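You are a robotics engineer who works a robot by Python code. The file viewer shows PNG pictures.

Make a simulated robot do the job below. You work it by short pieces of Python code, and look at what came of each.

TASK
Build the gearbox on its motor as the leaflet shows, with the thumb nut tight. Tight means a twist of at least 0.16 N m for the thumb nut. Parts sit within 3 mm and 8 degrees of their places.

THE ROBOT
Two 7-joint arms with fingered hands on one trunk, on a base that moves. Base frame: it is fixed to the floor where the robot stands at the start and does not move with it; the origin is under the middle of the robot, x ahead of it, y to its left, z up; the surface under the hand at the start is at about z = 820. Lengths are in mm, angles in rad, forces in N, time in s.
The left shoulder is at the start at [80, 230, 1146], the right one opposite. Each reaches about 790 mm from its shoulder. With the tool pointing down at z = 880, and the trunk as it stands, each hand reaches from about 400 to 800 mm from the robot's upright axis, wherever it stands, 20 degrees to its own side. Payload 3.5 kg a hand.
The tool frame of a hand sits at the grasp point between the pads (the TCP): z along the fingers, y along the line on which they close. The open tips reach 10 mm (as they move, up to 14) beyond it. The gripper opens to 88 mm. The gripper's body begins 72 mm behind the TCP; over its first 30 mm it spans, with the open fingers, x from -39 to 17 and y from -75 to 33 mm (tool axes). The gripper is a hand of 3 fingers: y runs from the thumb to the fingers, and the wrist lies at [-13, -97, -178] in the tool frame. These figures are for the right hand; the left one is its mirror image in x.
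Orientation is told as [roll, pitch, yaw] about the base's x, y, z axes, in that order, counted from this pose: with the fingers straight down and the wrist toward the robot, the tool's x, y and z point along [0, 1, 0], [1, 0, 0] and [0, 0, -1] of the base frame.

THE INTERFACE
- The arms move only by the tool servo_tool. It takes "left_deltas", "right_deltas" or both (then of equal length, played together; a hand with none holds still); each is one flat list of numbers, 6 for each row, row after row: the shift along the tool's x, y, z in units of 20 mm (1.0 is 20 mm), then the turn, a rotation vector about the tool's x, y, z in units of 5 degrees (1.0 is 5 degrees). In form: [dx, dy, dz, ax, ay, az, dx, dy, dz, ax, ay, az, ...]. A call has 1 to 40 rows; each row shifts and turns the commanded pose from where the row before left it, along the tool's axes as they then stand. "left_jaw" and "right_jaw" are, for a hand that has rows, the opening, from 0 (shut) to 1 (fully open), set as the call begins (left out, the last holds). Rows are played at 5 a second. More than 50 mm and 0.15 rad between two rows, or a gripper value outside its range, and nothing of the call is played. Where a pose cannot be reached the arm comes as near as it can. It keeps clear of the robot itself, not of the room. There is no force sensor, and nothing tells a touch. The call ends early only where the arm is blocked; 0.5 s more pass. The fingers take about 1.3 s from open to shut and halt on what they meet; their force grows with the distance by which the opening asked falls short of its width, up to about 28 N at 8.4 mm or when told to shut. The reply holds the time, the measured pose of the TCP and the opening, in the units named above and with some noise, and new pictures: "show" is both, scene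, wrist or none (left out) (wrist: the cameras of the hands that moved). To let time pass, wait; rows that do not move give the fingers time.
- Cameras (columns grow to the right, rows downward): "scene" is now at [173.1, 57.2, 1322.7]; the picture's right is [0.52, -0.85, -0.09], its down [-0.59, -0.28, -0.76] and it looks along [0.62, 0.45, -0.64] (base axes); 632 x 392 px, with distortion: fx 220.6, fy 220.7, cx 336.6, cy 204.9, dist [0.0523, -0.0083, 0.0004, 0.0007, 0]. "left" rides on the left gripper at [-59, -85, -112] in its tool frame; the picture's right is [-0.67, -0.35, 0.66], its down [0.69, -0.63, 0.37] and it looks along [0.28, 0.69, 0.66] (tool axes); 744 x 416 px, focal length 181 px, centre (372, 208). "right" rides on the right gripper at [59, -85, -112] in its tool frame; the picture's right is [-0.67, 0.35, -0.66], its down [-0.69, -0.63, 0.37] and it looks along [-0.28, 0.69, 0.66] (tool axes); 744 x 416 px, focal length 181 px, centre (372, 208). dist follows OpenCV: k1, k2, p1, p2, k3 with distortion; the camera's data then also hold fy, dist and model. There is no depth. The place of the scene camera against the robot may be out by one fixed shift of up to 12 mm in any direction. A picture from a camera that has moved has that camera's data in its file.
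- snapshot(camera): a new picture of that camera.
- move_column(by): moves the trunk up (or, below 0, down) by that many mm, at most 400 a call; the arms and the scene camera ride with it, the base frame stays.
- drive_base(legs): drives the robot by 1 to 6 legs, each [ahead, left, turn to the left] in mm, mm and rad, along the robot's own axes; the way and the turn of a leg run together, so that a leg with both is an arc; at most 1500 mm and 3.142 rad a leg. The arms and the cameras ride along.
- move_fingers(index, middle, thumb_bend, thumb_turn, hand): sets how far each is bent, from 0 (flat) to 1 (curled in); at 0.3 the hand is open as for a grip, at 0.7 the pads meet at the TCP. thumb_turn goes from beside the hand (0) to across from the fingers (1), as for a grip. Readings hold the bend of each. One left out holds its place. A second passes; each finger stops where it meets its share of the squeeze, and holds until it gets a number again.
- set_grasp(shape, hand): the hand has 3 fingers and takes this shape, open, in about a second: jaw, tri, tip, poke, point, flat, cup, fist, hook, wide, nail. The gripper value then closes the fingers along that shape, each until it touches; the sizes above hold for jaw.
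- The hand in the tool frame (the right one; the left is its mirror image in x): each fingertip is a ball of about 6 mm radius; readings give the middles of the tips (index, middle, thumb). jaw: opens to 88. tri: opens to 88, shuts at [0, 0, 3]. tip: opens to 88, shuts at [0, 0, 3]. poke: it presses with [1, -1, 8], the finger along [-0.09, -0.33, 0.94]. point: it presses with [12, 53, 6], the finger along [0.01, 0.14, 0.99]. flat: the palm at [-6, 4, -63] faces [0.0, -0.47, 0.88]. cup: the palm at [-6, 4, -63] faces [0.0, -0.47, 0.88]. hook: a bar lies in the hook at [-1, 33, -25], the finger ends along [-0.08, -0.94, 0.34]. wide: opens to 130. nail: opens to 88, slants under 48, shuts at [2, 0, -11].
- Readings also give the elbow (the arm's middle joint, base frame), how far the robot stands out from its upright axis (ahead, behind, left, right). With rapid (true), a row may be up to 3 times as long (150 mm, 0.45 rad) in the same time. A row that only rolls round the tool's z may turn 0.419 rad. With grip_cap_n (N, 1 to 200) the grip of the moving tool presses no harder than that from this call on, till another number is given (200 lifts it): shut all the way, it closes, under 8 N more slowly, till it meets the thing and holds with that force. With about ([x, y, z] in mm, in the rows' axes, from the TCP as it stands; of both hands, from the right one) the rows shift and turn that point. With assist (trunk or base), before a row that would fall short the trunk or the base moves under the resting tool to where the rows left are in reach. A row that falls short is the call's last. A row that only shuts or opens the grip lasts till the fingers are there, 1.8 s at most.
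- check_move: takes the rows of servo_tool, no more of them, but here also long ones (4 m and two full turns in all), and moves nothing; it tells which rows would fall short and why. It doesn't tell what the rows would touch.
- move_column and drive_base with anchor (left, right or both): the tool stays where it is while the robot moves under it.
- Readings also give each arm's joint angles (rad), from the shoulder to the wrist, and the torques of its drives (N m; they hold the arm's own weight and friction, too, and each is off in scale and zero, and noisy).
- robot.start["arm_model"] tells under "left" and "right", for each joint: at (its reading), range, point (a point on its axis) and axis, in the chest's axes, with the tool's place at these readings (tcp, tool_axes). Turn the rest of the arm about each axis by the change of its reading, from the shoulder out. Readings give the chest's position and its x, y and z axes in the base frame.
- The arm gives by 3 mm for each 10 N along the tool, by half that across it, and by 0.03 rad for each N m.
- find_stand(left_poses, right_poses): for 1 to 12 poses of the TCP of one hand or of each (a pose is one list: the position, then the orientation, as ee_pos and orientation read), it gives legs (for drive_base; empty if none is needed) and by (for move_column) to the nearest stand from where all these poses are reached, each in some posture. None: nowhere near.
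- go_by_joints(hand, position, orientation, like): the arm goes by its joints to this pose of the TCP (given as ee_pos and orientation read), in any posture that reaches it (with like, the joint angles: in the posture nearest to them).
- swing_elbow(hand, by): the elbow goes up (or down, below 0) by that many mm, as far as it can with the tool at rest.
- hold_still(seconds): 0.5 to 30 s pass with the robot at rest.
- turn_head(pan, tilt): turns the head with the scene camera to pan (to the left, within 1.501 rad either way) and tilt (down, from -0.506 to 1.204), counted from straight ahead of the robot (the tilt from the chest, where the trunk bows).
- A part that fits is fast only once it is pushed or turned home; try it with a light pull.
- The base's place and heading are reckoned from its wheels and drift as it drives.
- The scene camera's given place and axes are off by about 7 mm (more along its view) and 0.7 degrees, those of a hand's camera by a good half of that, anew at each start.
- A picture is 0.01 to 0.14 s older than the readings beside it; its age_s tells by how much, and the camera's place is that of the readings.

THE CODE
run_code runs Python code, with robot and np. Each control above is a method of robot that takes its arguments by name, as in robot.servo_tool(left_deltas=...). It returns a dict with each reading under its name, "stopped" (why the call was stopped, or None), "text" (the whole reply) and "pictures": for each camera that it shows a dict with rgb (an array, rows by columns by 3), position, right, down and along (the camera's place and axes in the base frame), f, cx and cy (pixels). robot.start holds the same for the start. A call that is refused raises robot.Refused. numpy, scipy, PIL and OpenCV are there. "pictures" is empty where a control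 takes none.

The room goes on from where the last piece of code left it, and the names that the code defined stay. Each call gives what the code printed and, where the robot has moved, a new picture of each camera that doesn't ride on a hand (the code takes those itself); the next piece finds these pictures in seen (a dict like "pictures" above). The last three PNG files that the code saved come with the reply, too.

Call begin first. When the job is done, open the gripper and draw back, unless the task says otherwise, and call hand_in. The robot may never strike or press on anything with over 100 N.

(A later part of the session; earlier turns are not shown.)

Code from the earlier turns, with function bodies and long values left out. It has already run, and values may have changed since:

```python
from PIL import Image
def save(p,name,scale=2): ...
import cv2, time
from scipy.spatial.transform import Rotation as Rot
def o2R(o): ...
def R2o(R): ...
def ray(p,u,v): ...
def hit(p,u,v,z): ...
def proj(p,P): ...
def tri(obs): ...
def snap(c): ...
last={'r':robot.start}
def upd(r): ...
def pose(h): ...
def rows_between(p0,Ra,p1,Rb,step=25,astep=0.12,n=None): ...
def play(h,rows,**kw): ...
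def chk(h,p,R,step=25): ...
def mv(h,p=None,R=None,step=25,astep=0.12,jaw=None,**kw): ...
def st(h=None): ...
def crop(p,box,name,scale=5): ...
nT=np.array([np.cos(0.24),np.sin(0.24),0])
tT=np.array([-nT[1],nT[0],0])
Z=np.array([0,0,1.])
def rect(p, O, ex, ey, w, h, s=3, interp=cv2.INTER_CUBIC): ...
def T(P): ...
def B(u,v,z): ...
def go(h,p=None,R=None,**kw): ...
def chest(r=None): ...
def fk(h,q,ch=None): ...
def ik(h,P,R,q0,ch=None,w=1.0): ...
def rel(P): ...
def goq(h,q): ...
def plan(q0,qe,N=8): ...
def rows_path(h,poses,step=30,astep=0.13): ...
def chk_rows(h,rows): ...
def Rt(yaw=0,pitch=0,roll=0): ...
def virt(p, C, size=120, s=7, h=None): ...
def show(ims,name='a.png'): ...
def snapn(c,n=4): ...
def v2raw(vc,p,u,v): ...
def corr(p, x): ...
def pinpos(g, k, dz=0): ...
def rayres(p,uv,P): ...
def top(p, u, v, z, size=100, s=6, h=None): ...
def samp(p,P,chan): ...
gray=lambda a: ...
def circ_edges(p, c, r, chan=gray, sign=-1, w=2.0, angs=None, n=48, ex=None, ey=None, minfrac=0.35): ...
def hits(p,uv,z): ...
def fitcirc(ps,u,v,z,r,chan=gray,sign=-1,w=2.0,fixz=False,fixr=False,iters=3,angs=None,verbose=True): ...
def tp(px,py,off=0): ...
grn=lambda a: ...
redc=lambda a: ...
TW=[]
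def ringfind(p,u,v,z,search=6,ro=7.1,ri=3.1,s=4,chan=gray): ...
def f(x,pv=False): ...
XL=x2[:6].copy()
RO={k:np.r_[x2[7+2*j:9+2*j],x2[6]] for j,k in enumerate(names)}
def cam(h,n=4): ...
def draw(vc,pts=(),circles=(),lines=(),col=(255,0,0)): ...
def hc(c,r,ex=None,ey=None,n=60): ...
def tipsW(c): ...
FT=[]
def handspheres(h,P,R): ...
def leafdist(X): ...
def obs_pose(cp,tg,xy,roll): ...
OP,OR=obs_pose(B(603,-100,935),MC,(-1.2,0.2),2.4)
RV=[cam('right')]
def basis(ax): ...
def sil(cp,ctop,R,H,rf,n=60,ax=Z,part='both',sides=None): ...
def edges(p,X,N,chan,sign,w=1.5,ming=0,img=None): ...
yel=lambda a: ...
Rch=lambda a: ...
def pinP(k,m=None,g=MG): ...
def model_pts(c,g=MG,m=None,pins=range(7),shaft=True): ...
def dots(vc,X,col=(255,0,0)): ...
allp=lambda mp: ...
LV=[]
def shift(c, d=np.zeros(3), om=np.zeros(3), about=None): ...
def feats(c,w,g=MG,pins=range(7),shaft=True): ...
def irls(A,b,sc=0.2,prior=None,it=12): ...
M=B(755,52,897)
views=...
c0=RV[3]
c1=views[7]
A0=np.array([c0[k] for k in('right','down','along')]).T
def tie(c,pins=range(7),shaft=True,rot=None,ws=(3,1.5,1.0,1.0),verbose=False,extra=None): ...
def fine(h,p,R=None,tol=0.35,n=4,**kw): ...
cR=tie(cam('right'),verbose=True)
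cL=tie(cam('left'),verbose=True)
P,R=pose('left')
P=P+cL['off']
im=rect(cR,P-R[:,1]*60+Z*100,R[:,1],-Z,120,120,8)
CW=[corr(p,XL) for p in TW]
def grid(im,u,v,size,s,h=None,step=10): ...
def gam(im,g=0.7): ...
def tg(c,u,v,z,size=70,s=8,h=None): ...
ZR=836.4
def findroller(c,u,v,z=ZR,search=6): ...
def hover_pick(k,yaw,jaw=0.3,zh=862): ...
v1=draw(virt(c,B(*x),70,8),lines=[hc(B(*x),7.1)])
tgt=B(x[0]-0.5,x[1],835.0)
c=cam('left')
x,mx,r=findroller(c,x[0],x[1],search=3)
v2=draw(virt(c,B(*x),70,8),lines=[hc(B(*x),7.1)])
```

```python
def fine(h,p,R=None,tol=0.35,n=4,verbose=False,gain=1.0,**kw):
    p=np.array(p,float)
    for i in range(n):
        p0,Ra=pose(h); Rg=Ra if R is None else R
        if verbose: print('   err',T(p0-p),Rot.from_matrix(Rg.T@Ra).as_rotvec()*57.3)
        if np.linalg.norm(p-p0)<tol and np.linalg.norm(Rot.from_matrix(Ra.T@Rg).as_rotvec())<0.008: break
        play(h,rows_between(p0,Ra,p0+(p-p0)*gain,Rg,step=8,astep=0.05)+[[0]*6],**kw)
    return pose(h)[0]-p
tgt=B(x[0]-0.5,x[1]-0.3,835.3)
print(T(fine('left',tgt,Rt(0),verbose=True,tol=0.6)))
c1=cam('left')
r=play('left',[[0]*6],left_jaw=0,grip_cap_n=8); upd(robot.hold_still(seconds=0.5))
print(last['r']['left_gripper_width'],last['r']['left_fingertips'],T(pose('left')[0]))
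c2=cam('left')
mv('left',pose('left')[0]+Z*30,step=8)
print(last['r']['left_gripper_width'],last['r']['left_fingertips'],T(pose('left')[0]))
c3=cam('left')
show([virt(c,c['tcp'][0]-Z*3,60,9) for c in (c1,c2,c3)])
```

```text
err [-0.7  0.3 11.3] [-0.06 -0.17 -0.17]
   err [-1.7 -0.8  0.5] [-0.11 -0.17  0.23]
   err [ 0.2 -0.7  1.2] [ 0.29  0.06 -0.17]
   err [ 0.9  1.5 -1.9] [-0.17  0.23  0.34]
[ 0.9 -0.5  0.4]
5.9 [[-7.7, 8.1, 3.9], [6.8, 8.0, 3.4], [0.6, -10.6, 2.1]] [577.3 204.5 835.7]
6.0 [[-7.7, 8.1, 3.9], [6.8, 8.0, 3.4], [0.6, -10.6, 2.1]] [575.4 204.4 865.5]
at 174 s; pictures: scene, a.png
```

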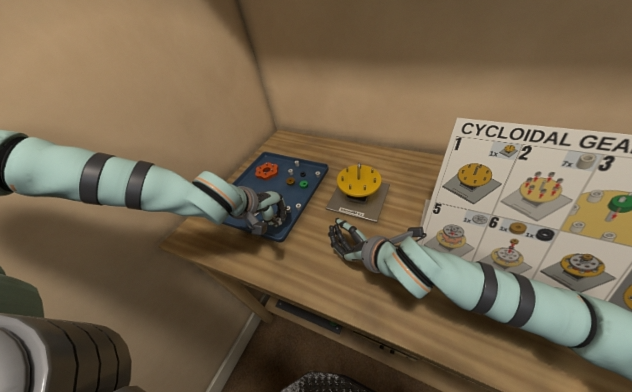

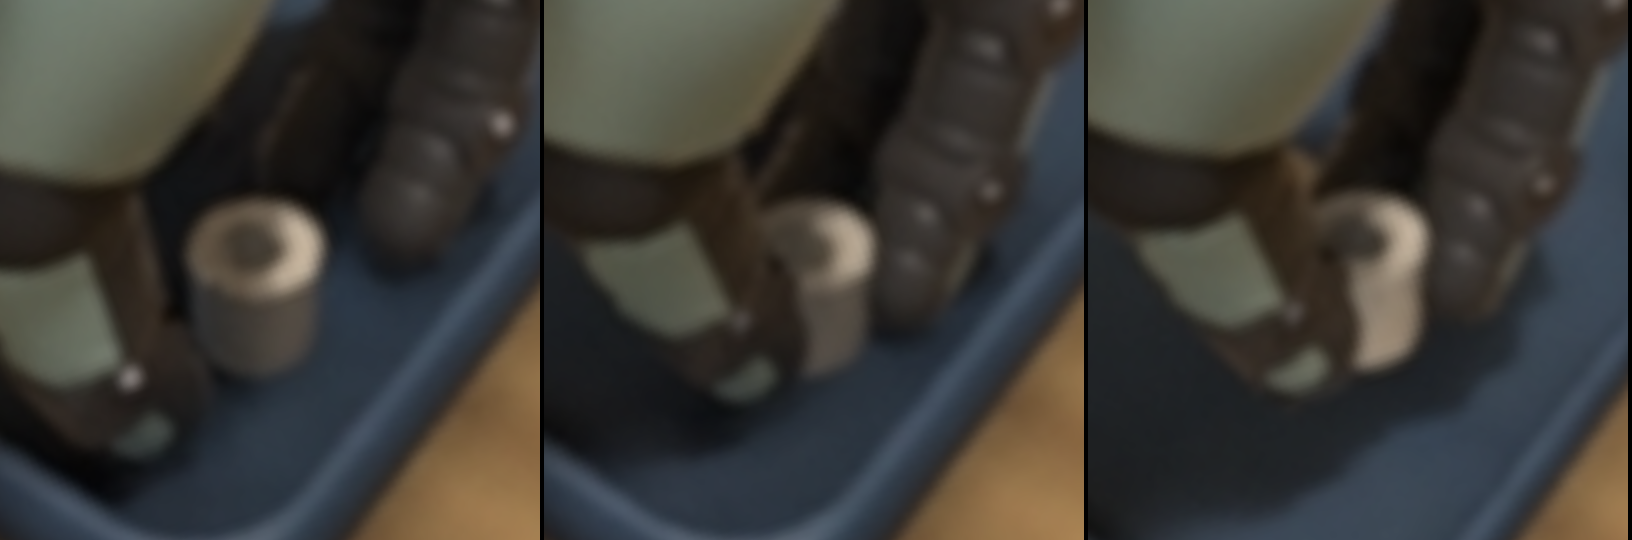

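```python
Aof=lambda c:np.array([c[k] for k in('right','down','along')]).T
offs=[Aof(c).T@(c['tcp'][0]-c['position']) for c in FT+LV]; TC=np.mean(offs,0); print(TC,np.std(offs,0))
RC=Rot.from_matrix([Aof(c).T@c['tcp'][1] for c in FT+LV]).mean().as_matrix()
def tcpof(c): return c['position']+Aof(c)@TC, Aof(c)@RC
YAW={2:-0.17,1:-0.26,0:-0.44,6:-0.09,5:-0.35,3:-0.84,4:-0.05}
k=2; R=Rt(YAW[k])
mv('left',B(600,205,975)); go('left',pinP(k)+Z*78,R); go('left',pinP(k)+Z*40,R,step=12)
def rd():
    P,R_=pose('left'); return np.array([P@nT,P@tT,P[2]])
def step(d,nz=1,n=1):
    P,R_=pose('left'); dd=R_.T@B(*d)/20/n
    return play('left',[list(dd)+[0,0,0]]*n+[[0]*6]*nz)
a=rd(); print(a)
for i in range(3):
    upd(robot.hold_still(seconds=0.5)); print('hold',rd()-a)
for d in [(0,0,0),(0,0,0),(0.5,0,0),(0.5,0,0),(0.5,0,0),(0.5,0,0),(-0.5,0,0),(-0.5,0,0),(-0.5,0,0),(-0.5,0,0),(0,0.5,0),(0,0.5,0),(0,0.5,0),(0,-0.5,0),(0,-0.5,0),(0,-0.5,0),(0,0,-1),(0,0,-1),(0,0,-1),(0,0,-1)]:
    r=step(d); print(d,rd()-a,r['t'],r['left_orientation'],r['chest position'])
```

```text
[  2.57  28.83 142.04] [0.46 0.79 1.7 ]
[735.13  88.6  937.1 ]
hold [-0.93  1.67  0.7 ]
hold [-1.03  1.69  0.7 ]
hold [-1.12  1.72  0.8 ]
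(0, 0, 0) [-1.12  1.72  0.8 ] 181.1 [-0.002, 0.001, 0.068] [212.4, -83.1, 1119.5]
(0, 0, 0) [-1.12  1.72  0.7 ] 181.6 [-0.002, 0.001, 0.068] [212.4, -83.1, 1119.5]
(0.5, 0, 0) [-1.03  1.69  0.8 ] 182.2 [-0.002, 0.001, 0.068] [212.4, -83.1, 1119.5]
(0.5, 0, 0) [ 0.48  1.12 -0.4 ] 183.0 [-0.002, 0.001, 0.068] [212.5, -83.1, 1119.5]
(0.5, 0, 0) [ 0.38  1.14 -0.3 ] 183.4 [-0.002, 0.001, 0.068] [212.4, -83.1, 1119.5]
(0.5, 0, 0) [1.87 0.06 1.  ] 184.0 [-0.002, 0.001, 0.068] [212.4, -83.2, 1119.5]
(-0.5, 0, 0) [ 1.84 -0.04  1.  ] 184.4 [-0.002, 0.001, 0.068] [212.4, -83.1, 1119.5]
(-0.5, 0, 0) [1.87 0.06 1.  ] 184.9 [-0.002, 0.001, 0.068] [212.4, -83.1, 1119.5]
(-0.5, 0, 0) [1.55 0.44 0.7 ] 185.4 [-0.002, 0.001, 0.068] [212.4, -83.1, 1119.5]
(-0.5, 0, 0) [ 0.97  0.59 -1.3 ] 186.0 [-0.002, 0.001, 0.068] [212.5, -83.1, 1119.5]
(0, 0.5, 0) [-0.32  0.8  -0.5 ] 186.5 [-0.002, 0.001, 0.068] [212.4, -83.1, 1119.5]
(0, 0.5, 0) [0.26 1.48 0.5 ] 187.0 [-0.002, 0.001, 0.068] [212.4, -83.1, 1119.5]
(0, 0.5, 0) [-0.04  3.2  -0.9 ] 187.7 [-0.002, 0.001, 0.068] [212.4, -83.1, 1119.5]
(0, -0.5, 0) [-1.1   2.64 -0.8 ] 188.2 [-0.002, 0.001, 0.068] [212.4, -83.1, 1119.5]
(0, -0.5, 0) [-1.03  2.52 -0.8 ] 188.7 [-0.002, 0.001, 0.068] [212.4, -83.1, 1119.5]
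(0, -0.5, 0) [-0.69  1.82  0.5 ] 189.2 [-0.002, 0.001, 0.068] [212.4, -83.1, 1119.5]
(0, 0, -1) [ 0.38  1.14 -1.3 ] 189.7 [-0.002, 0.001, 0.068] [212.4, -83.1, 1119.5]
(0, 0, -1) [ 0.87  1.02 -3.7 ] 190.4 [-0.002, 0.001, 0.068] [212.5, -83.2, 1119.5]
(0, 0, -1) [-0.66  1.5  -3.5 ] 190.9 [-0.002, 0.001, 0.068] [212.4, -83.1, 1119.5]
(0, 0, -1) [ 0.14  1.   -5.7 ] 191.4 [-0.002, 0.001, 0.068] [212.4, -83.1, 1119.5]
at 191 s; pictures: scene
```

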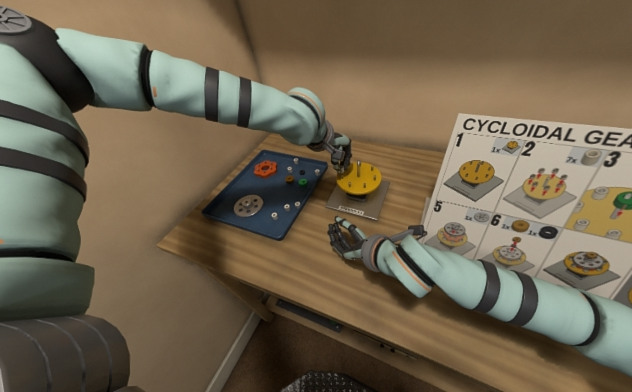

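```python
print(np.array(offs))
def TT(P): return np.array([P@nT,P@tT,P[2]])
cmd=np.zeros(3); c0=None
for d in [(0,0,0),(0.5,0,0),(0.5,0,0),(0.5,0,0),(-0.5,0,0),(-0.5,0,0),(-0.5,0,0),(0,0.5,0),(0,0.5,0),(0,-0.5,0),(0,-0.5,0),(0,0,1),(0,0,1),(0,0,-1),(0,0,-1)]:
    step(d,nz=2); cmd+=d
    c=cam('left',2); ct=tie(c,pins=[0,4,5,6],shaft=False)
    if c0 is None: c0=(c['position'],ct['position'],rd())
    print(cmd,'tied',TT(ct['position']-c0[1]),'camrep',TT(c['position']-c0[0]),'ee',rd()-c0[2])
cR=tie(cam('right'),verbose=True)
show([dots(virt(ct,M+Z*10,140,5),allp(model_pts(ct))),virt(cR,pinP(2)+Z*22,60,11.6)])
```

```text
[[  2.78  29.41 140.68]
 [  2.78  29.41 140.68]
 [  2.78  29.41 140.68]
 [  2.78  29.41 140.68]
 [  2.78  29.41 140.68]
 [  2.78  29.41 140.68]
 [  2.98  28.12 143.41]
 [  1.67  27.29 144.94]
 [  2.78  28.79 143.85]
 [  1.65  27.64 144.15]]
[0. 0. 0.] tied [0. 0. 0.] camrep [0. 0. 0.] ee [0. 0. 0.]
[0.5 0.  0. ] tied [ 0.66 -0.64  0.17] camrep [-1.19  0.6   1.3 ] ee [-0.54  0.34  1.5 ]
[1. 0. 0.] tied [ 1.22 -1.62  0.8 ] camrep [-0.16 -1.48  1.9 ] ee [1.77 0.91 1.4 ]
[1.5 0.  0. ] tied [ 1.5  -0.67  0.63] camrep [ 0.9  -0.11  2.  ] ee [1.76 1.32 0.6 ]
[1. 0. 0.] tied [ 0.81 -0.62  0.89] camrep [-0.83  0.83  2.2 ] ee [0.53 0.08 0.6 ]
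[0.5 0.  0. ] tied [ 0.58 -1.13 -0.08] camrep [-0.09 -0.39  1.3 ] ee [-0.58 -1.09  0.3 ]
[0. 0. 0.] tied [-0.05 -0.59  0.65] camrep [-1.55 -0.86  2.2 ] ee [-0.14 -1.41  1.4 ]
[0.  0.5 0. ] tied [ 0.09 -0.7   0.52] camrep [-1.45 -0.88  2.2 ] ee [-0.04 -1.43  1.4 ]
[0. 1. 0.] tied [0.02 0.65 0.86] camrep [-1.35  1.26  0.69] ee [0.86 1.85 1.3 ]
[0.  0.5 0. ] tied [-0.38 -0.14  0.97] camrep [-0.88  0.21  1.8 ] ee [0.63 0.88 0.4 ]
[0. 0. 0.] tied [ 0.04 -0.74  0.86] camrep [ 0.71 -0.48  1.81] ee [0.53 0.08 1.5 ]
[0. 0. 1.] tied [-0.29 -0.17  1.43] camrep [-1.51  0.58  3.5 ] ee [-0.41  0.41  1.7 ]
[0. 0. 2.] tied [ 0.56 -0.45  2.65] camrep [-1.02  0.05  4.1 ] ee [ 0.56 -0.65  3.5 ]
[0. 0. 1.] tied [ 0.72 -1.14  1.86] camrep [-0.22 -0.87  2.69] ee [0.14 0.17 1.4 ]
[0. 0. 0.] tied [ 0.74 -0.54  0.6 ] camrep [ 0.22 -0.36  1.6 ] ee [0.38 1.14 1.6 ]
tie right [ 0.2 -0.   0.3] 211 inl 170 0.09
at 202 s; pictures: scene, a.png
```

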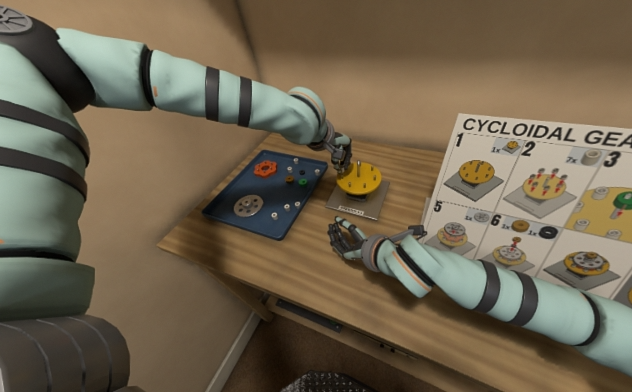

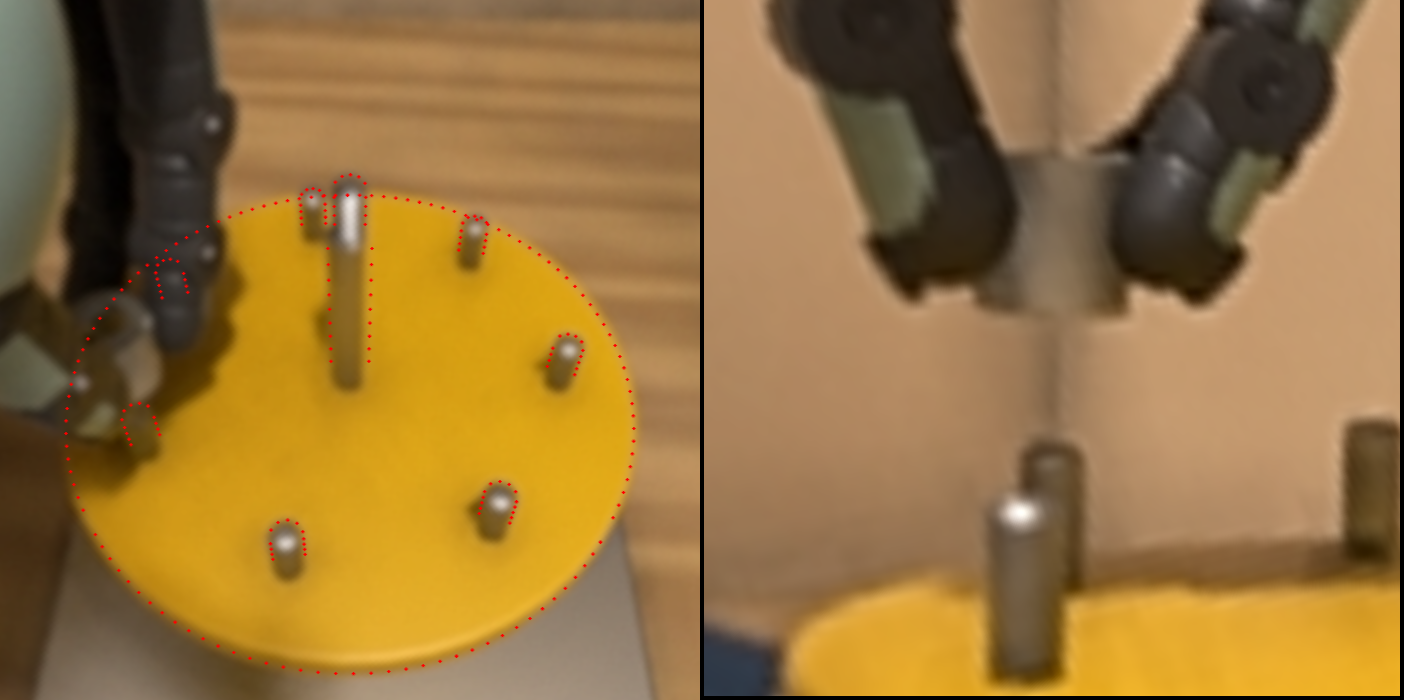

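```python
TC=np.array([2.5,28.7,142.8])
def tie(c,pins=range(7),shaft=True,ws=(3,1.5,1.0,1.0),verbose=False,extra=None):
    c0=c; tot=np.zeros(3); pw=80
    for w in ws:
        F=feats(c,w,pins=pins,shaft=shaft)
        if extra is not None: F+=extra(c,w)
        if w>2 and c['hand']=='left': F=[f_ for f_ in F if f_[0]=='plate']
        A=[np.r_[N,np.cross(X-M,N)] for _,_,X,N,t in F]; b=[f_[4] for f_ in F]
        pw_=300 if w>1.6 else pw
        for j in range(3):
            for sg in range(4): a=np.zeros(6); a[3+j]=pw_/2; A.append(a); b.append(-tot[j]*pw_/2)
        x,r=irls(A,b,prior=np.r_[[.1]*3,[30]*3]); c=shift(c,x[:3],x[3:]); tot+=x[3:]
    c['off']=c['position']-c0['position']
    if verbose: print('tie',c['hand'],T(c['off']),tot*57.3,len(F),'inl',int((np.abs(r)<.3).sum()),np.median(np.abs(r)).round(2))
    return c
DONE=[]
def free_pins(excl=()): return [k for k in range(7) if k not in DONE and k not in excl]
def pair(excl=(),verbose=False):
    upd(robot.hold_still(seconds=0.5))
    l=cam('left',3); r=cam('right',3)
    return tie(l,pins=free_pins(excl),shaft=False,verbose=verbose,extra=extraL),tie(r,pins=free_pins(),verbose=verbose,extra=extraR)
extraL=extraR=None
def part_world(l,x):
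    # x: bottom centre in tool frame (3), tilt about tool x,y
    P,R=tcpof(l); ax=-(R@Rot.from_rotvec([x[3],x[4],0]).as_matrix())[:,2]
    return P+R@x[:3],ax
def side_feats(r,bot,ax,R_,H,w,rf=0.3,dark=45,n=48,ming=8,chan=Rch,sign=1):
    X,N=sil(r['position'],bot+ax*H,R_,H,rf,n,ax=ax,sides=np.arange(0.8,H-0.5,0.7))
    t,ok,gm=edges(r,X,N,chan,sign,w,ming)
    E=X+N*t[:,None]
    vin,_=samp(r,E-N*1.0,gray); vout,_=samp(r,E+N*1.0,gray); vout2,_=samp(r,E+N*1.8,gray)
    ok&=(vin>dark)&(vout>100)&(vout2>100)
    return X[ok],N[ok],t[ok]
def fit_inhand(pairs,x,R_=7.1,H=14,ws=(2.5,1.5,1.0,0.8),verbose=True,**kw):
    x=np.array(x,float); dR=0; dH=0
    for w in ws:
        A=[];b=[]
        for l,r in pairs:
            bot,ax=part_world(l,x); P,R=tcpof(l)
            X,N,t=side_feats(r,bot,ax,R_+dR,H+dH,w,**kw)
            nz=N@ax
            A+=list(np.c_[N@R,(np.cross(X-bot,N)@R)[:,:2],np.sqrt(np.clip(1-nz**2,0,1)),np.maximum(nz,0)]); b+=list(t)
        d,res=irls(A,b,sc=0.15,prior=np.array([.15,.15,.15,4,4,1.5,1.0])); x+=d[:5]; dR+=d[5]; dH+=d[6]
    if verbose: print('in hand',x[:3],'tilt deg',x[3:]*57.3,'R,H',round(R_+dR,2),round(H+dH,2),'n',len(b),'mad',np.median(np.abs(res)).round(2))
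    return x
def cyl_lines(bot,ax,R_,H):
    e1,e2=basis(ax); return [hc(bot,R_,e1,e2),hc(bot+ax*H,R_,e1,e2)]
SP=B(716,104,937)
PR=[]
for yaw in (0.1,-0.5,-1.1):
    go('left',SP,Rt(yaw),step=15); PR.append(pair(excl=(1,2),verbose=True))
xin=fit_inhand(PR,[0,0.5,12.3,0,0])
ims=[draw(virt(r,part_world(l,xin)[0]+Z*7,36,11),lines=cyl_lines(*part_world(l,xin),7.1,14)) for l,r in PR]
l=PR[0][0]; ims.append(draw(virt(l,part_world(l,xin)[0]+Z*7,36,11),lines=cyl_lines(*part_world(l,xin),7.1,14)))
show(ims)
```

```text
tie left [ 1.2  1.3 -0. ] [-0.01 -0.04 -0.12] 166 inl 165 0.08
tie right [ 0.1 -0.1  0.1] [0.11 0.06 0.07] 208 inl 183 0.09
tie left [2.3 1.2 1.1] [-0.01 -0.1  -0.05] 143 inl 114 0.13
tie right [ 0.2 -0.1  0.1] [0.12 0.08 0.05] 213 inl 183 0.08
tie left [1.8 0.5 2.3] [ 0.02 -0.07 -0.16] 97 inl 95 0.11
tie right [-0.  -0.1  0.4] [0.16 0.04 0.07] 211 inl 177 0.1
in hand [ 1.56  0.12 12.2 ] tilt deg [10.74  4.56] R,H 6.74 13.92 n 58 mad 0.15
at 209 s; pictures: scene, a.png
```

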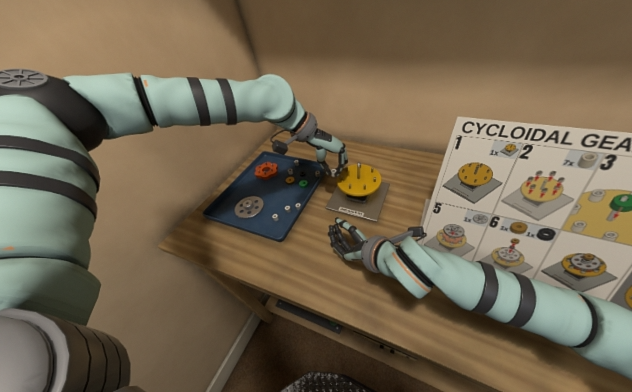

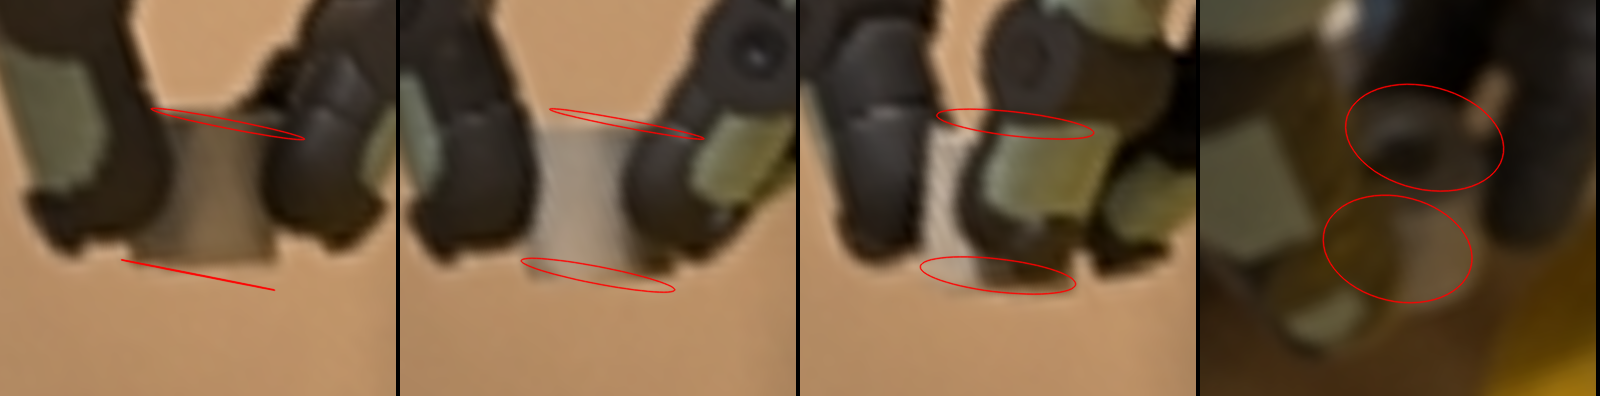

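```python
chrom=lambda a:a[...,0]-0.75*a[...,2]
x0=np.array([0,0.5,12.3,0,0])
vs=[virt(r,part_world(l,x0)[0]+Z*5,36,14,26) for l,r in PR]
im=np.hstack([v['rgb'] for v in vs]); ch_=np.clip(chrom(im.astype(float))*2,0,255).astype(np.uint8)
Image.fromarray(np.vstack([im,np.dstack([ch_]*3)])).save('a.png')
```

```text
at 209 s; pictures: a.png
```

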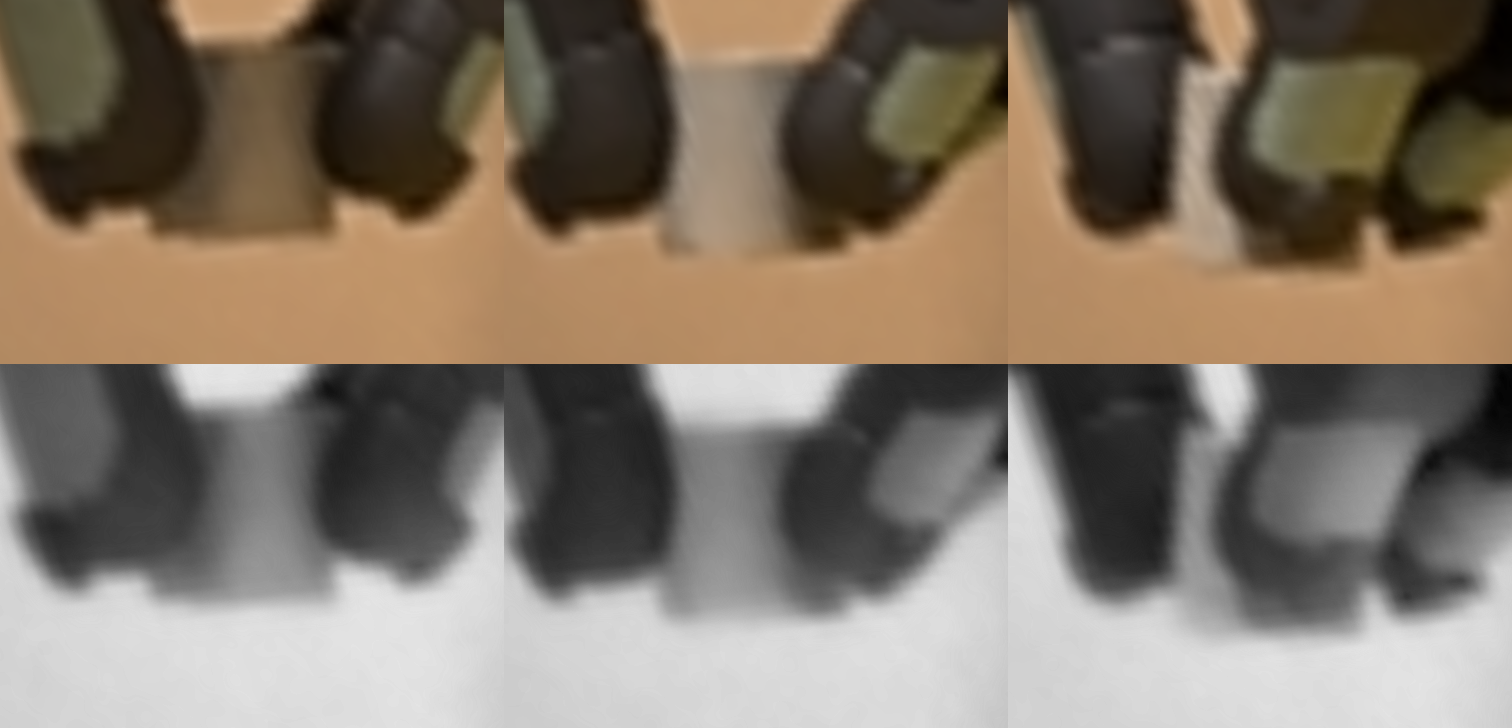

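```python
k=2
go('left',B(716,104,937),Rt(YAW[k]),step=15)
go('left',pinP(k)+Z*31-B(1.2,1.0,0),Rt(YAW[k]),step=10)
def obsP(az,cz=925,D=214,roll=2.5,xy=(-1.2,0.1),tz=915):
    cp=B(755-D*np.cos(np.radians(az)),52-D*np.sin(np.radians(az)),cz)
    return obs_pose(cp,B(755,52,tz),xy,roll)
for az in (45,25,5):
    P,R=obsP(az); sp=handspheres('right',P,R)
    q,e=ik('right',P,R,np.array(last['r']['right_joint angles']),w=3)
    print(az,T(P),round(min(leafdist(c)-r for c,r in sp)),[round(c[2]-r-820) for c,r in sp],q,round(e,1),T(fk('right',q)[2][3]),T(fk('right',q)[2][5]),chk('right',P,R)[:150])
```

```text
45 [594.3  51.  901. ] 37 [59, 30, 35, 57, 79, 70] [ 1.07  0.4  -1.22  1.84 -2.86  0.59  0.91] 0.0 [ 483.1 -413.6  947.9] [ 514.4 -128.   953.4] every row is in reach
right fingertips at the last pose, as now bent (base frame): [[566.0, 197.0, 890.0], [553.0, 199.0, 896.0], [568.0, 189.0, 910.0
25 [603.6 106.  901. ] 105 [59, 30, 35, 57, 79, 70] [ 0.3  -0.4  -0.56  1.55 -2.86  0.74 -0.4 ] 47.0 [ 270.5 -234.9  849. ] [492.1 -60.9 905.7] right hand would fall short: row 1, 2, 3 (row 1: joint 5 at its end (1 is at the shoulder); short by 11.0 mm and 0.07 rad; another posture of the arm 
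5 [631.2 154.5 901. ] 170 [59, 30, 35, 57, 79, 70] [ 2.2  -0.38 -2.15  1.2  -2.86  1.08  2.61] 0.5 [ 434.5 -129.9 1159.9] [454.9  69.3 953.8] right hand would fall short: row 1, 2, 3, 4, 5, 6 (row 1: joint 5 at its end (1 is at the shoulder); short by 11.0 mm and 0.07 rad; another posture of
at 211 s; pictures: scene
```

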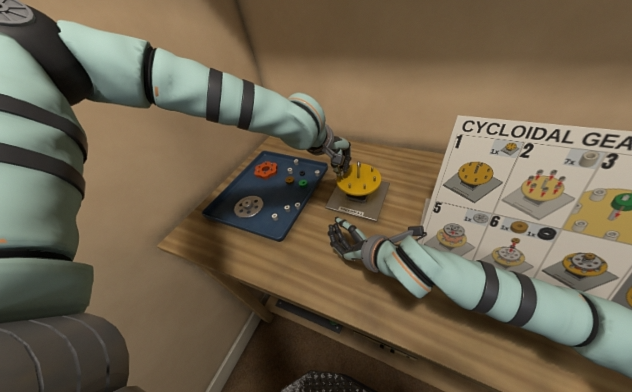

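```python
qf=np.array([1.65,0.45,-1.8,1.8,-0.4,-0.5,-0.4])
for az in (45,35,25,15,5):
    P,R=obsP(az); qf,e=ik('right',P,R,qf,w=3); pts=fk('right',qf)[2]
    print(az,qf,round(e,1),T(pts[3]),T(pts[5]))
q0=np.array(last['r']['right_joint angles'])
P,R=obsP(45); qt,e=ik('right',P+Z*70,R,np.array([1.65,0.45,-1.8,1.8,-0.4,-0.5,-0.4]),w=3); print(q0,qt,e)
qa,e=ik('right',OP+Z*70,OR,q0,w=3)
for s_ in np.linspace(0,1,9):
    q=qa+(qt-qa)*s_; p,R_,pts=fk('right',q); sp=handspheres('right',p,R_)
    print(q,T(p),T(pts[3]),round(min(leafdist(c)-r for c,r in sp)),min(round(c[2]-r-820) for c,r in sp),round(min(np.hypot(*(c-M)[:2])-r for c,r in sp)))
```

```text
45 [ 1.68  0.43 -1.86  1.84 -0.3  -0.6  -0.43] 0.0 [ 545.7 -367.6 1108.8] [ 514.4 -128.   953.4]
35 [ 1.71  0.28 -1.84  1.79  0.01 -0.87 -0.45] 0.0 [ 542.1 -322.4 1103.2] [486.8 -83.5 953.4]
25 [ 1.7   0.13 -1.78  1.67  0.23 -1.07 -0.45] 0.0 [ 531.  -280.4 1088.5] [467.3 -34.9 953.4]
15 [ 1.67 -0.03 -1.72  1.48  0.39 -1.23 -0.46] 0.0 [ 512.3 -239.6 1071.5] [456.6  16.4 953.4]
5 [ 1.65 -0.2  -1.66  1.22  0.5  -1.32 -0.47] 0.0 [ 484.1 -197.7 1057. ] [454.9  68.8 953.4]
[ 1.15  0.42 -1.25  1.88 -2.81  0.75  0.92] [ 1.89  0.5  -1.84  1.95 -0.14 -0.6  -0.4 ] 0.046811963271865376
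[ 1.29  0.45 -1.18  1.95 -2.72  0.87  0.93] [595.8  47.  965. ] [ 519.3 -408.4 1011.4] 69 98 137
[ 1.36  0.46 -1.26  1.95 -2.4   0.69  0.76] [544.   67.3 960.2] [ 527.5 -402.8 1030.9] 90 94 174
[ 1.44  0.46 -1.35  1.95 -2.08  0.5   0.6 ] [502.6  77.4 963.5] [ 534.2 -397.4 1051. ] 110 97 176
[ 1.51  0.47 -1.43  1.95 -1.75  0.32  0.43] [477.1  82.2 972.4] [ 539.5 -392.1 1071.5] 124 104 181
[ 1.59  0.47 -1.51  1.95 -1.43  0.14  0.26] [470.   85.2 982.7] [ 543.3 -387.  1092.4] 128 113 183
[ 1.66  0.48 -1.59  1.95 -1.11 -0.05  0.1 ] [481.4  86.7 989.7] [ 545.6 -382.1 1113.5] 123 119 181
[ 1.74  0.48 -1.68  1.95 -0.79 -0.23 -0.07] [508.9  84.4 990.1] [ 546.5 -377.4 1134.7] 109 118 177
[ 1.81  0.49 -1.76  1.95 -0.47 -0.41 -0.24] [548.3  73.9 983.2] [ 545.8 -372.9 1156.1] 87 111 174
[ 1.89  0.5  -1.84  1.95 -0.14 -0.6  -0.4 ] [594.3  51.  971. ] [ 543.7 -368.8 1177.4] 65 100 139
at 211 s; pictures: none, as the robot has not moved
```

```python
go('left',pose('left')[0]+Z*60,Rt(YAW[k]))
go('right',OP+Z*70,OR)
try:
    r=goq('right',qt); st('right')
except robot.Refused as ex:
    print('refused',ex)
    for s_ in np.linspace(0,1,7)[1:]:
        q=qa+(qt-qa)*s_; p,R_,_=fk('right',q); go('right',p,R_); print(last['r']['right_joint angles'],q)
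```

```text
right [564.2, 192.8, 973.2] [-2.01, 1.057, 2.406] w 7.4 q [1.873, 0.499, -1.824, 1.962, -0.115, -0.597, -0.445] elb [615.2, -233.2, 1177.6]
at 216 s; pictures: scene
```

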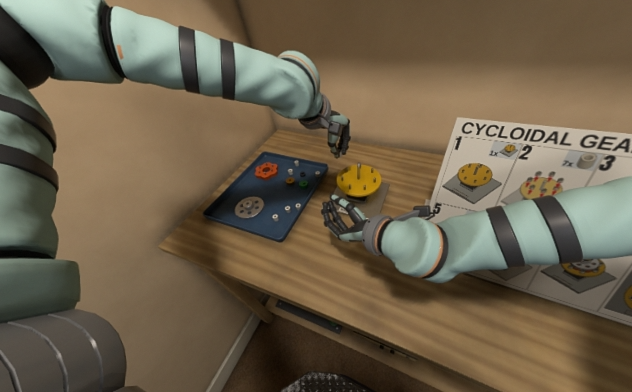

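```python
OBS={'az':45}
def watch(az,cz=922,tz=915,D=214):
    a0=OBS['az']; n=max(1,int(np.ceil(abs(az-a0)/15)))
    rows=rows_path('right',[obsP(a,cz=cz,tz=tz,D=D) for a in np.linspace(a0,az,n+1)[1:]],step=20,astep=0.1)
    c=chk_rows('right',rows)
    if not c.startswith('every'): print(c); raise RuntimeError('unreachable')
    play('right',rows+[[0]*6]*2); OBS['az']=az
watch(45); st('right')
go('left',pinP(k)+Z*30-B(1.2,1.0,0),Rt(YAW[k]),step=10); upd(robot.hold_still(seconds=0.5))
def rview(verbose=False):
    return tie(cam('right',3),pins=free_pins(),verbose=verbose,extra=extraR)
ra=rview(True)
watch(12); st('right'); rb=rview(True)
show([dots(virt(c,M+Z*20,130,6,80),allp(model_pts(c))) for c in (ra,rb)],'a.png')
show([virt(c,pinP(k)+Z*18,40,16,36) for c in (ra,rb)],'b.png')
```

```text
right [565.6, 190.4, 899.1] [-2.044, 1.05, 2.38] w 7.4 q [1.639, 0.435, -1.831, 1.843, -0.312, -0.599, -0.473] elb [613.5, -232.6, 1101.5]
tie right [-0.9  0.1 -0.7] [ 0.09 -0.05  0.06] 205 inl 179 0.09
right [570.1, 283.3, 896.9] [-2.044, 1.055, 1.791] w 7.4 q [1.581, -0.087, -1.655, 1.4, 0.37, -1.288, -0.52] elb [539.3, -107.5, 1048.5]
tie right [ 0.4  0.5 -0.4] [ 0.07  0.01 -0.  ] 213 inl 196 0.08
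at 222 s; pictures: scene, a.png, b.png
```

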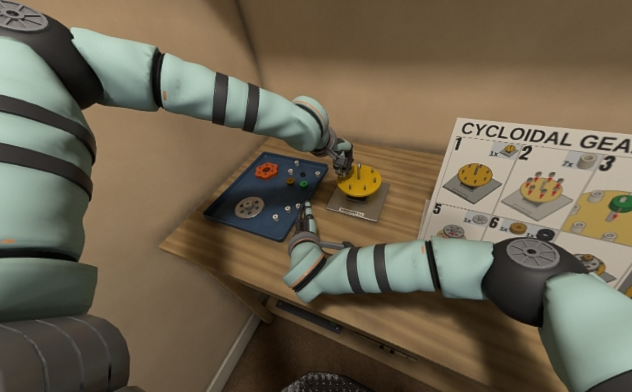

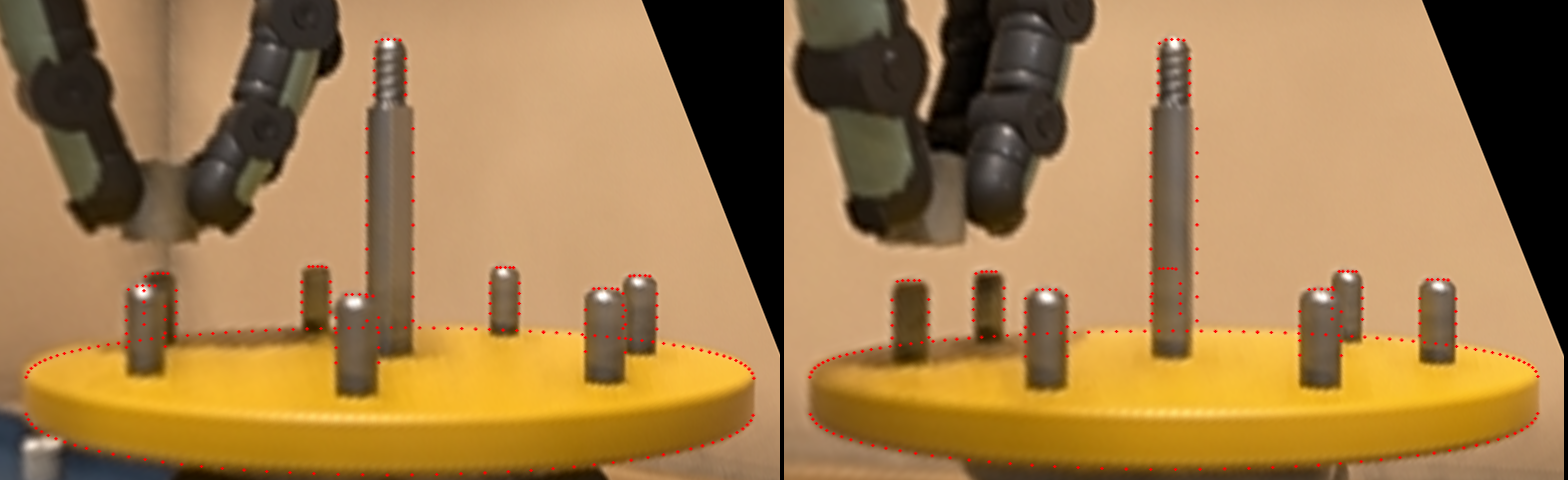

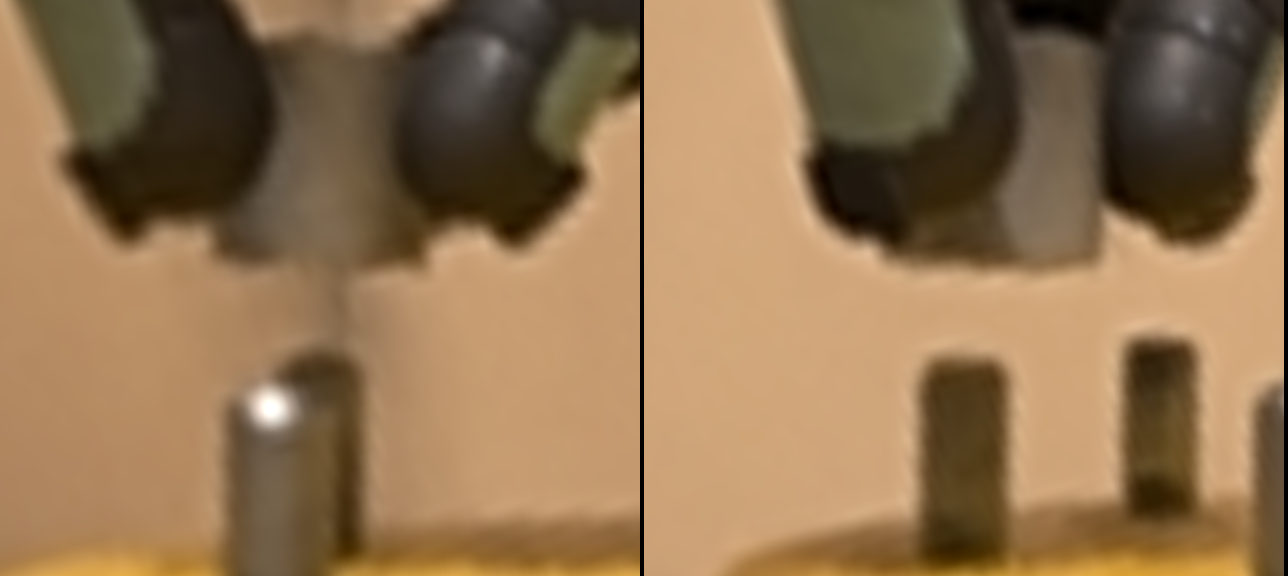

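```python
def fit_bottom(views,bot,R_=6.6,H=13.6,sides=(0.5,0.9,1.3,1.7),ws=(3,1.5,0.8,0.8),chan=chrom,sign=1,ming=10,verbose=True,outmin=95,rf=0.25,tiltw=6):
    bot=np.array(bot,float); ax=Z.copy(); dR=0
    for w in ws:
        A=[];b=[];pts=[]
        for r in views:
            X,N=sil(r['position'],bot+ax*H,R_+dR,H,rf,60,ax=ax,part='bottom',sides=[H-s for s in sides for _ in range(2)])
            t,ok,gm=edges(r,X,N,chan,sign,w,ming); E=X+N*t[:,None]
            if outmin:
                for dd in (1.0,1.6): ok&=samp(r,E+N*dd,chan)[0]>outmin
            X,N,t=X[ok],N[ok],t[ok]; nz=N@ax; pts.append(X+N*t[:,None])
            A+=list(np.c_[N,np.cross(X-bot,N)[:,:2],np.sqrt(np.clip(1-nz**2,0,1))]); b+=list(t)
        d,res=irls(A,b,sc=0.2 if w<2 else 0.8,prior=np.array([.1,.1,.1,tiltw*(4 if w>2 else 1),tiltw*(4 if w>2 else 1),2 if w<2 else 8]))
        bot+=d[:3]; ax=Rot.from_rotvec([d[3],d[4],0]).apply(ax); dR+=d[5]
    if verbose: print('bottom',T(bot-M),'tilt',(TT(ax)[:2]*57.3).round(1),'R',round(R_+dR,2),'n',[len(p) for p in pts],'mad',np.median(np.abs(res)).round(2))
    return bot,ax,pts
def guess_bottom(views,C,R_=6.6,size=(36,16)):
    # coarse: template of the lower edge corners, per view, then triangulate
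    return C
def report(views,bot,ax,pts,C,R_=6.6,H=13.6,name='a.png',size=40,s=16,h=36):
    show([dots(draw(virt(c,C,size,s,h),lines=cyl_lines(bot,ax,R_,H)+[[C-Z*30,C-Z*2]]),p,(0,255,0)) for c,p in zip(views,pts)],name)
bot,ax,pts=fit_bottom([ra,rb],pinP(k)+Z*19+B(-1,-1.5,0))
print('off pin',TT(bot-pinP(k)))
report([ra,rb],bot,ax,pts,pinP(k)+Z*18)
```

```text
bottom [-21.4  35.5  19.8] tilt [-2.6 -3.1] R 6.55 n [28, 39] mad 0.05
off pin [-2.01 -2.97 19.83]
at 222 s; pictures: a.png
```

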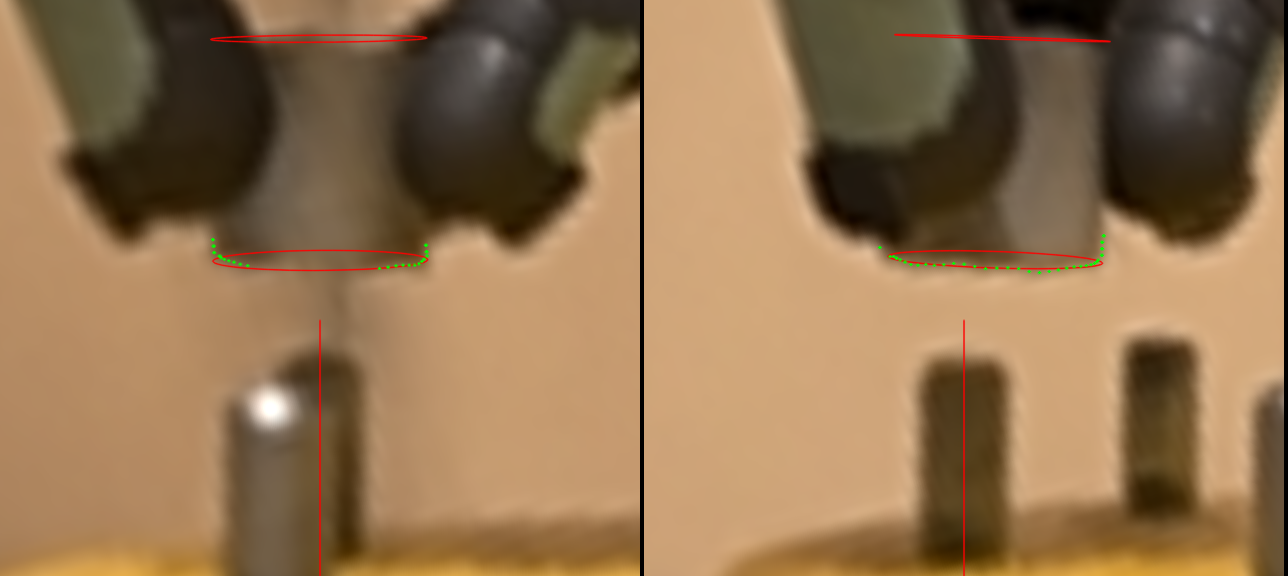

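```python
def nudge(d,om=np.zeros(3),lever=np.zeros(3),stepmm=4,h='left',settle=2,**kw):
    # d, om, lever (from TCP to pivot) in base axes
    P,R=pose(h); Rm=Rot.from_rotvec(om).as_matrix(); d=np.array(d,float)+lever-Rm@lever
    rows=rows_between(P,R,P+d,Rm@R,step=stepmm,astep=0.04)
    return play(h,rows+[[0]*6]*settle,**kw)
def two(verbose=False,**kw):
    a=rview(verbose); watch(12 if OBS['az']>30 else 45,**kw); b=rview(verbose)
    return [a,b] if OBS['az']<30 else [b,a]
goal=pinP(k)+Z*16
nudge(goal-bot,om=np.cross(ax,Z)*0.8,lever=-Z*12)
vs=two(); bot,ax,pts=fit_bottom(vs,goal); print('off pin',TT(bot-pinP(k)))
report(vs,bot,ax,pts,pinP(k)+Z*18)
```

```text
bottom [-18.7  40.   16.1] tilt [-3.1 -3. ] R 6.65 n [31, 35] mad 0.08
off pin [ 0.68  1.46 16.06]
at 225 s; pictures: scene, a.png
```

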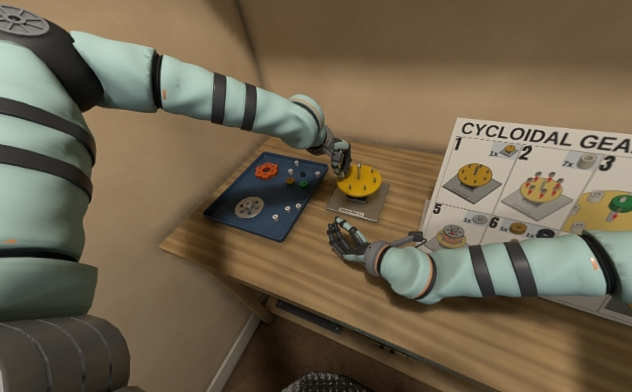

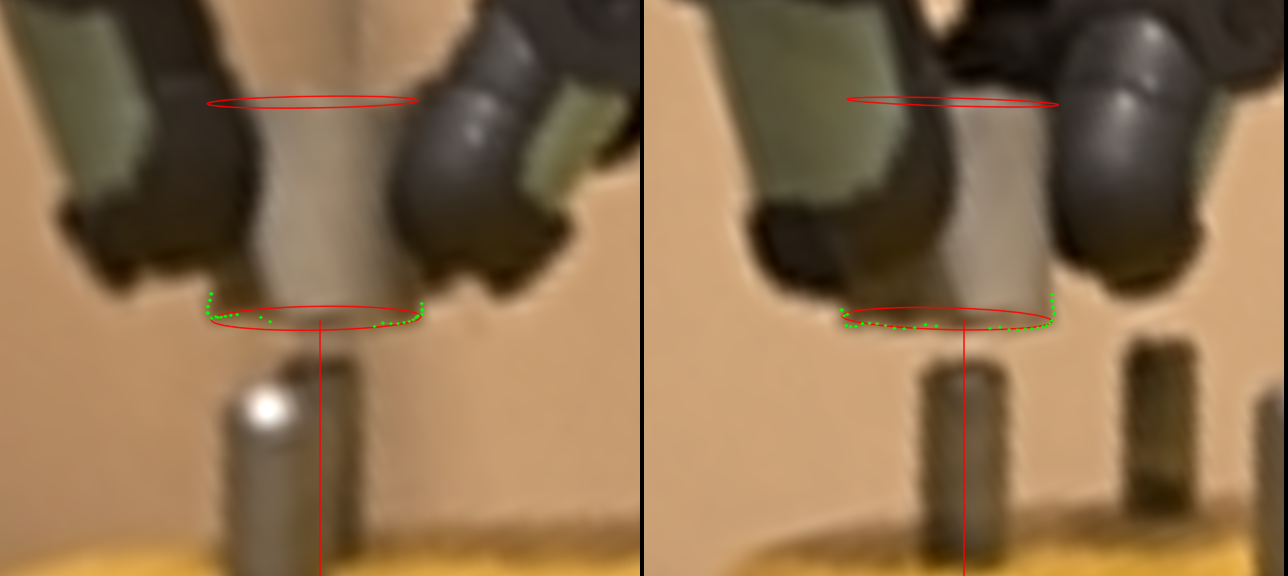

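```python
def fit_view(r,bot,R_=6.6,H=13.6,sides=(0.5,0.9,1.3,1.7),ws=(3,1.5,0.8,0.8),chan=chrom,sign=1,ming=10,outmin=95,rf=0.25,n=60):
    """lateral, vertical place and roll of a cylinder's lower rim in one view"""
    bot=np.array(bot,float); ax=Z.copy(); dR=0; d_=bot-r['position']; d_/=np.linalg.norm(d_); lat=np.cross(d_,Z); lat/=np.linalg.norm(lat); up=np.cross(lat,d_)
    for w in ws:
        X,N=sil(r['position'],bot+ax*H,R_+dR,H,rf,n,ax=ax,part='bottom',sides=[H-s for s in sides for _ in range(2)])
        t,ok,gm=edges(r,X,N,chan,sign,w,ming); E=X+N*t[:,None]
        if outmin:
            for dd in (1.0,1.6): ok&=samp(r,E+N*dd,chan)[0]>outmin
        X,N,t=X[ok],N[ok],t[ok]; nz=N@ax; cr=np.cross(X-bot,N)
        A=np.c_[N@lat,N@up,cr@d_,cr@lat,np.sqrt(np.clip(1-nz**2,0,1))]
        d,res=irls(A,t,sc=0.2 if w<2 else 0.8,prior=np.array([.1,.1,30 if w>2 else 5,60,3 if w<2 else 8]))
        bot+=d[0]*lat+d[1]*up; ax=Rot.from_rotvec(d[2]*d_+d[3]*lat).apply(ax); dR+=d[4]
    nl=((N@lat<-0.9)&(np.abs(res)<.3)).sum(); nr=((N@lat>0.9)&(np.abs(res)<.3)).sum()
    return dict(bot=bot,ax=ax,roll=float(ax@lat*57.3),R=R_+dR,nl=int(nl),nr=int(nr),pts=X+N*t[:,None],lat=lat,mad=float(np.median(np.abs(res))))
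def measure(vs,guess,target,verbose=True,**kw):
    fs=[fit_view(v,guess,**kw) for v in vs]
    X,e=tri([(v,*proj(v,f_['bot'])) for v,f_ in zip(vs,fs)])
    if verbose: print('off',TT(X-target),'miss',e,[(round(f_['roll'],1),round(f_['R'],2),f_['nl'],f_['nr']) for f_ in fs])
    return X,fs
def report(vs,fs,C,R_=6.6,H=13.6,name='a.png',size=40,s=16,h=36):
    show([dots(draw(virt(c,C,size,s,h),lines=cyl_lines(f_['bot'],f_['ax'],R_,H)+[[C-Z*30,C-Z*2]]),f_['pts'],(0,255,0)) for c,f_ in zip(vs,fs)],name)
X,fs=measure([ra,rb],pinP(k)+Z*19+B(-1,-1.5,0),pinP(k))
X,fs=measure(vs,goal,pinP(k))
P,R=pose('left'); om=Rot.from_matrix(Rt(YAW[k])@R.T).as_rotvec(); print(om*57.3)
nudge(goal-X,om=om,lever=-Z*12)
for i in range(3):
    vs=two(); X,fs=measure(vs,goal,pinP(k)); print(last['r']['chest position'])
report(vs,fs,pinP(k)+Z*18)
```

```text
off [-2.   -2.9  19.61] miss [0.1, 0.1] [(1.7, np.float64(6.6), 6, 6), (0.9, np.float64(6.67), 0, 8)]
off [ 0.65  1.44 15.88] miss [0.2, 0.2] [(1.4, np.float64(6.63), 6, 5), (0.7, np.float64(6.62), 4, 8)]
[ 2.71 -1.02  0.03]
off [-0.46 -0.28 15.7 ] miss [0.2, 0.2] [(3.9, np.float64(6.65), 4, 9), (1.4, np.float64(6.58), 0, 8)]
[210.0, -83.1, 1121.9]
off [-0.72 -0.42 15.65] miss [0.2, 0.2] [(2.9, np.float64(6.6), 4, 8), (1.5, np.float64(6.58), 0, 8)]
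[212.0, -83.1, 1123.8]
off [-2.02 -2.25 15.6 ] miss [0.1, 0.1] [(2.7, np.float64(6.6), 4, 8), (2.2, np.float64(6.58), 0, 8)]
[210.5, -81.1, 1122.8]
at 231 s; pictures: scene, a.png
```

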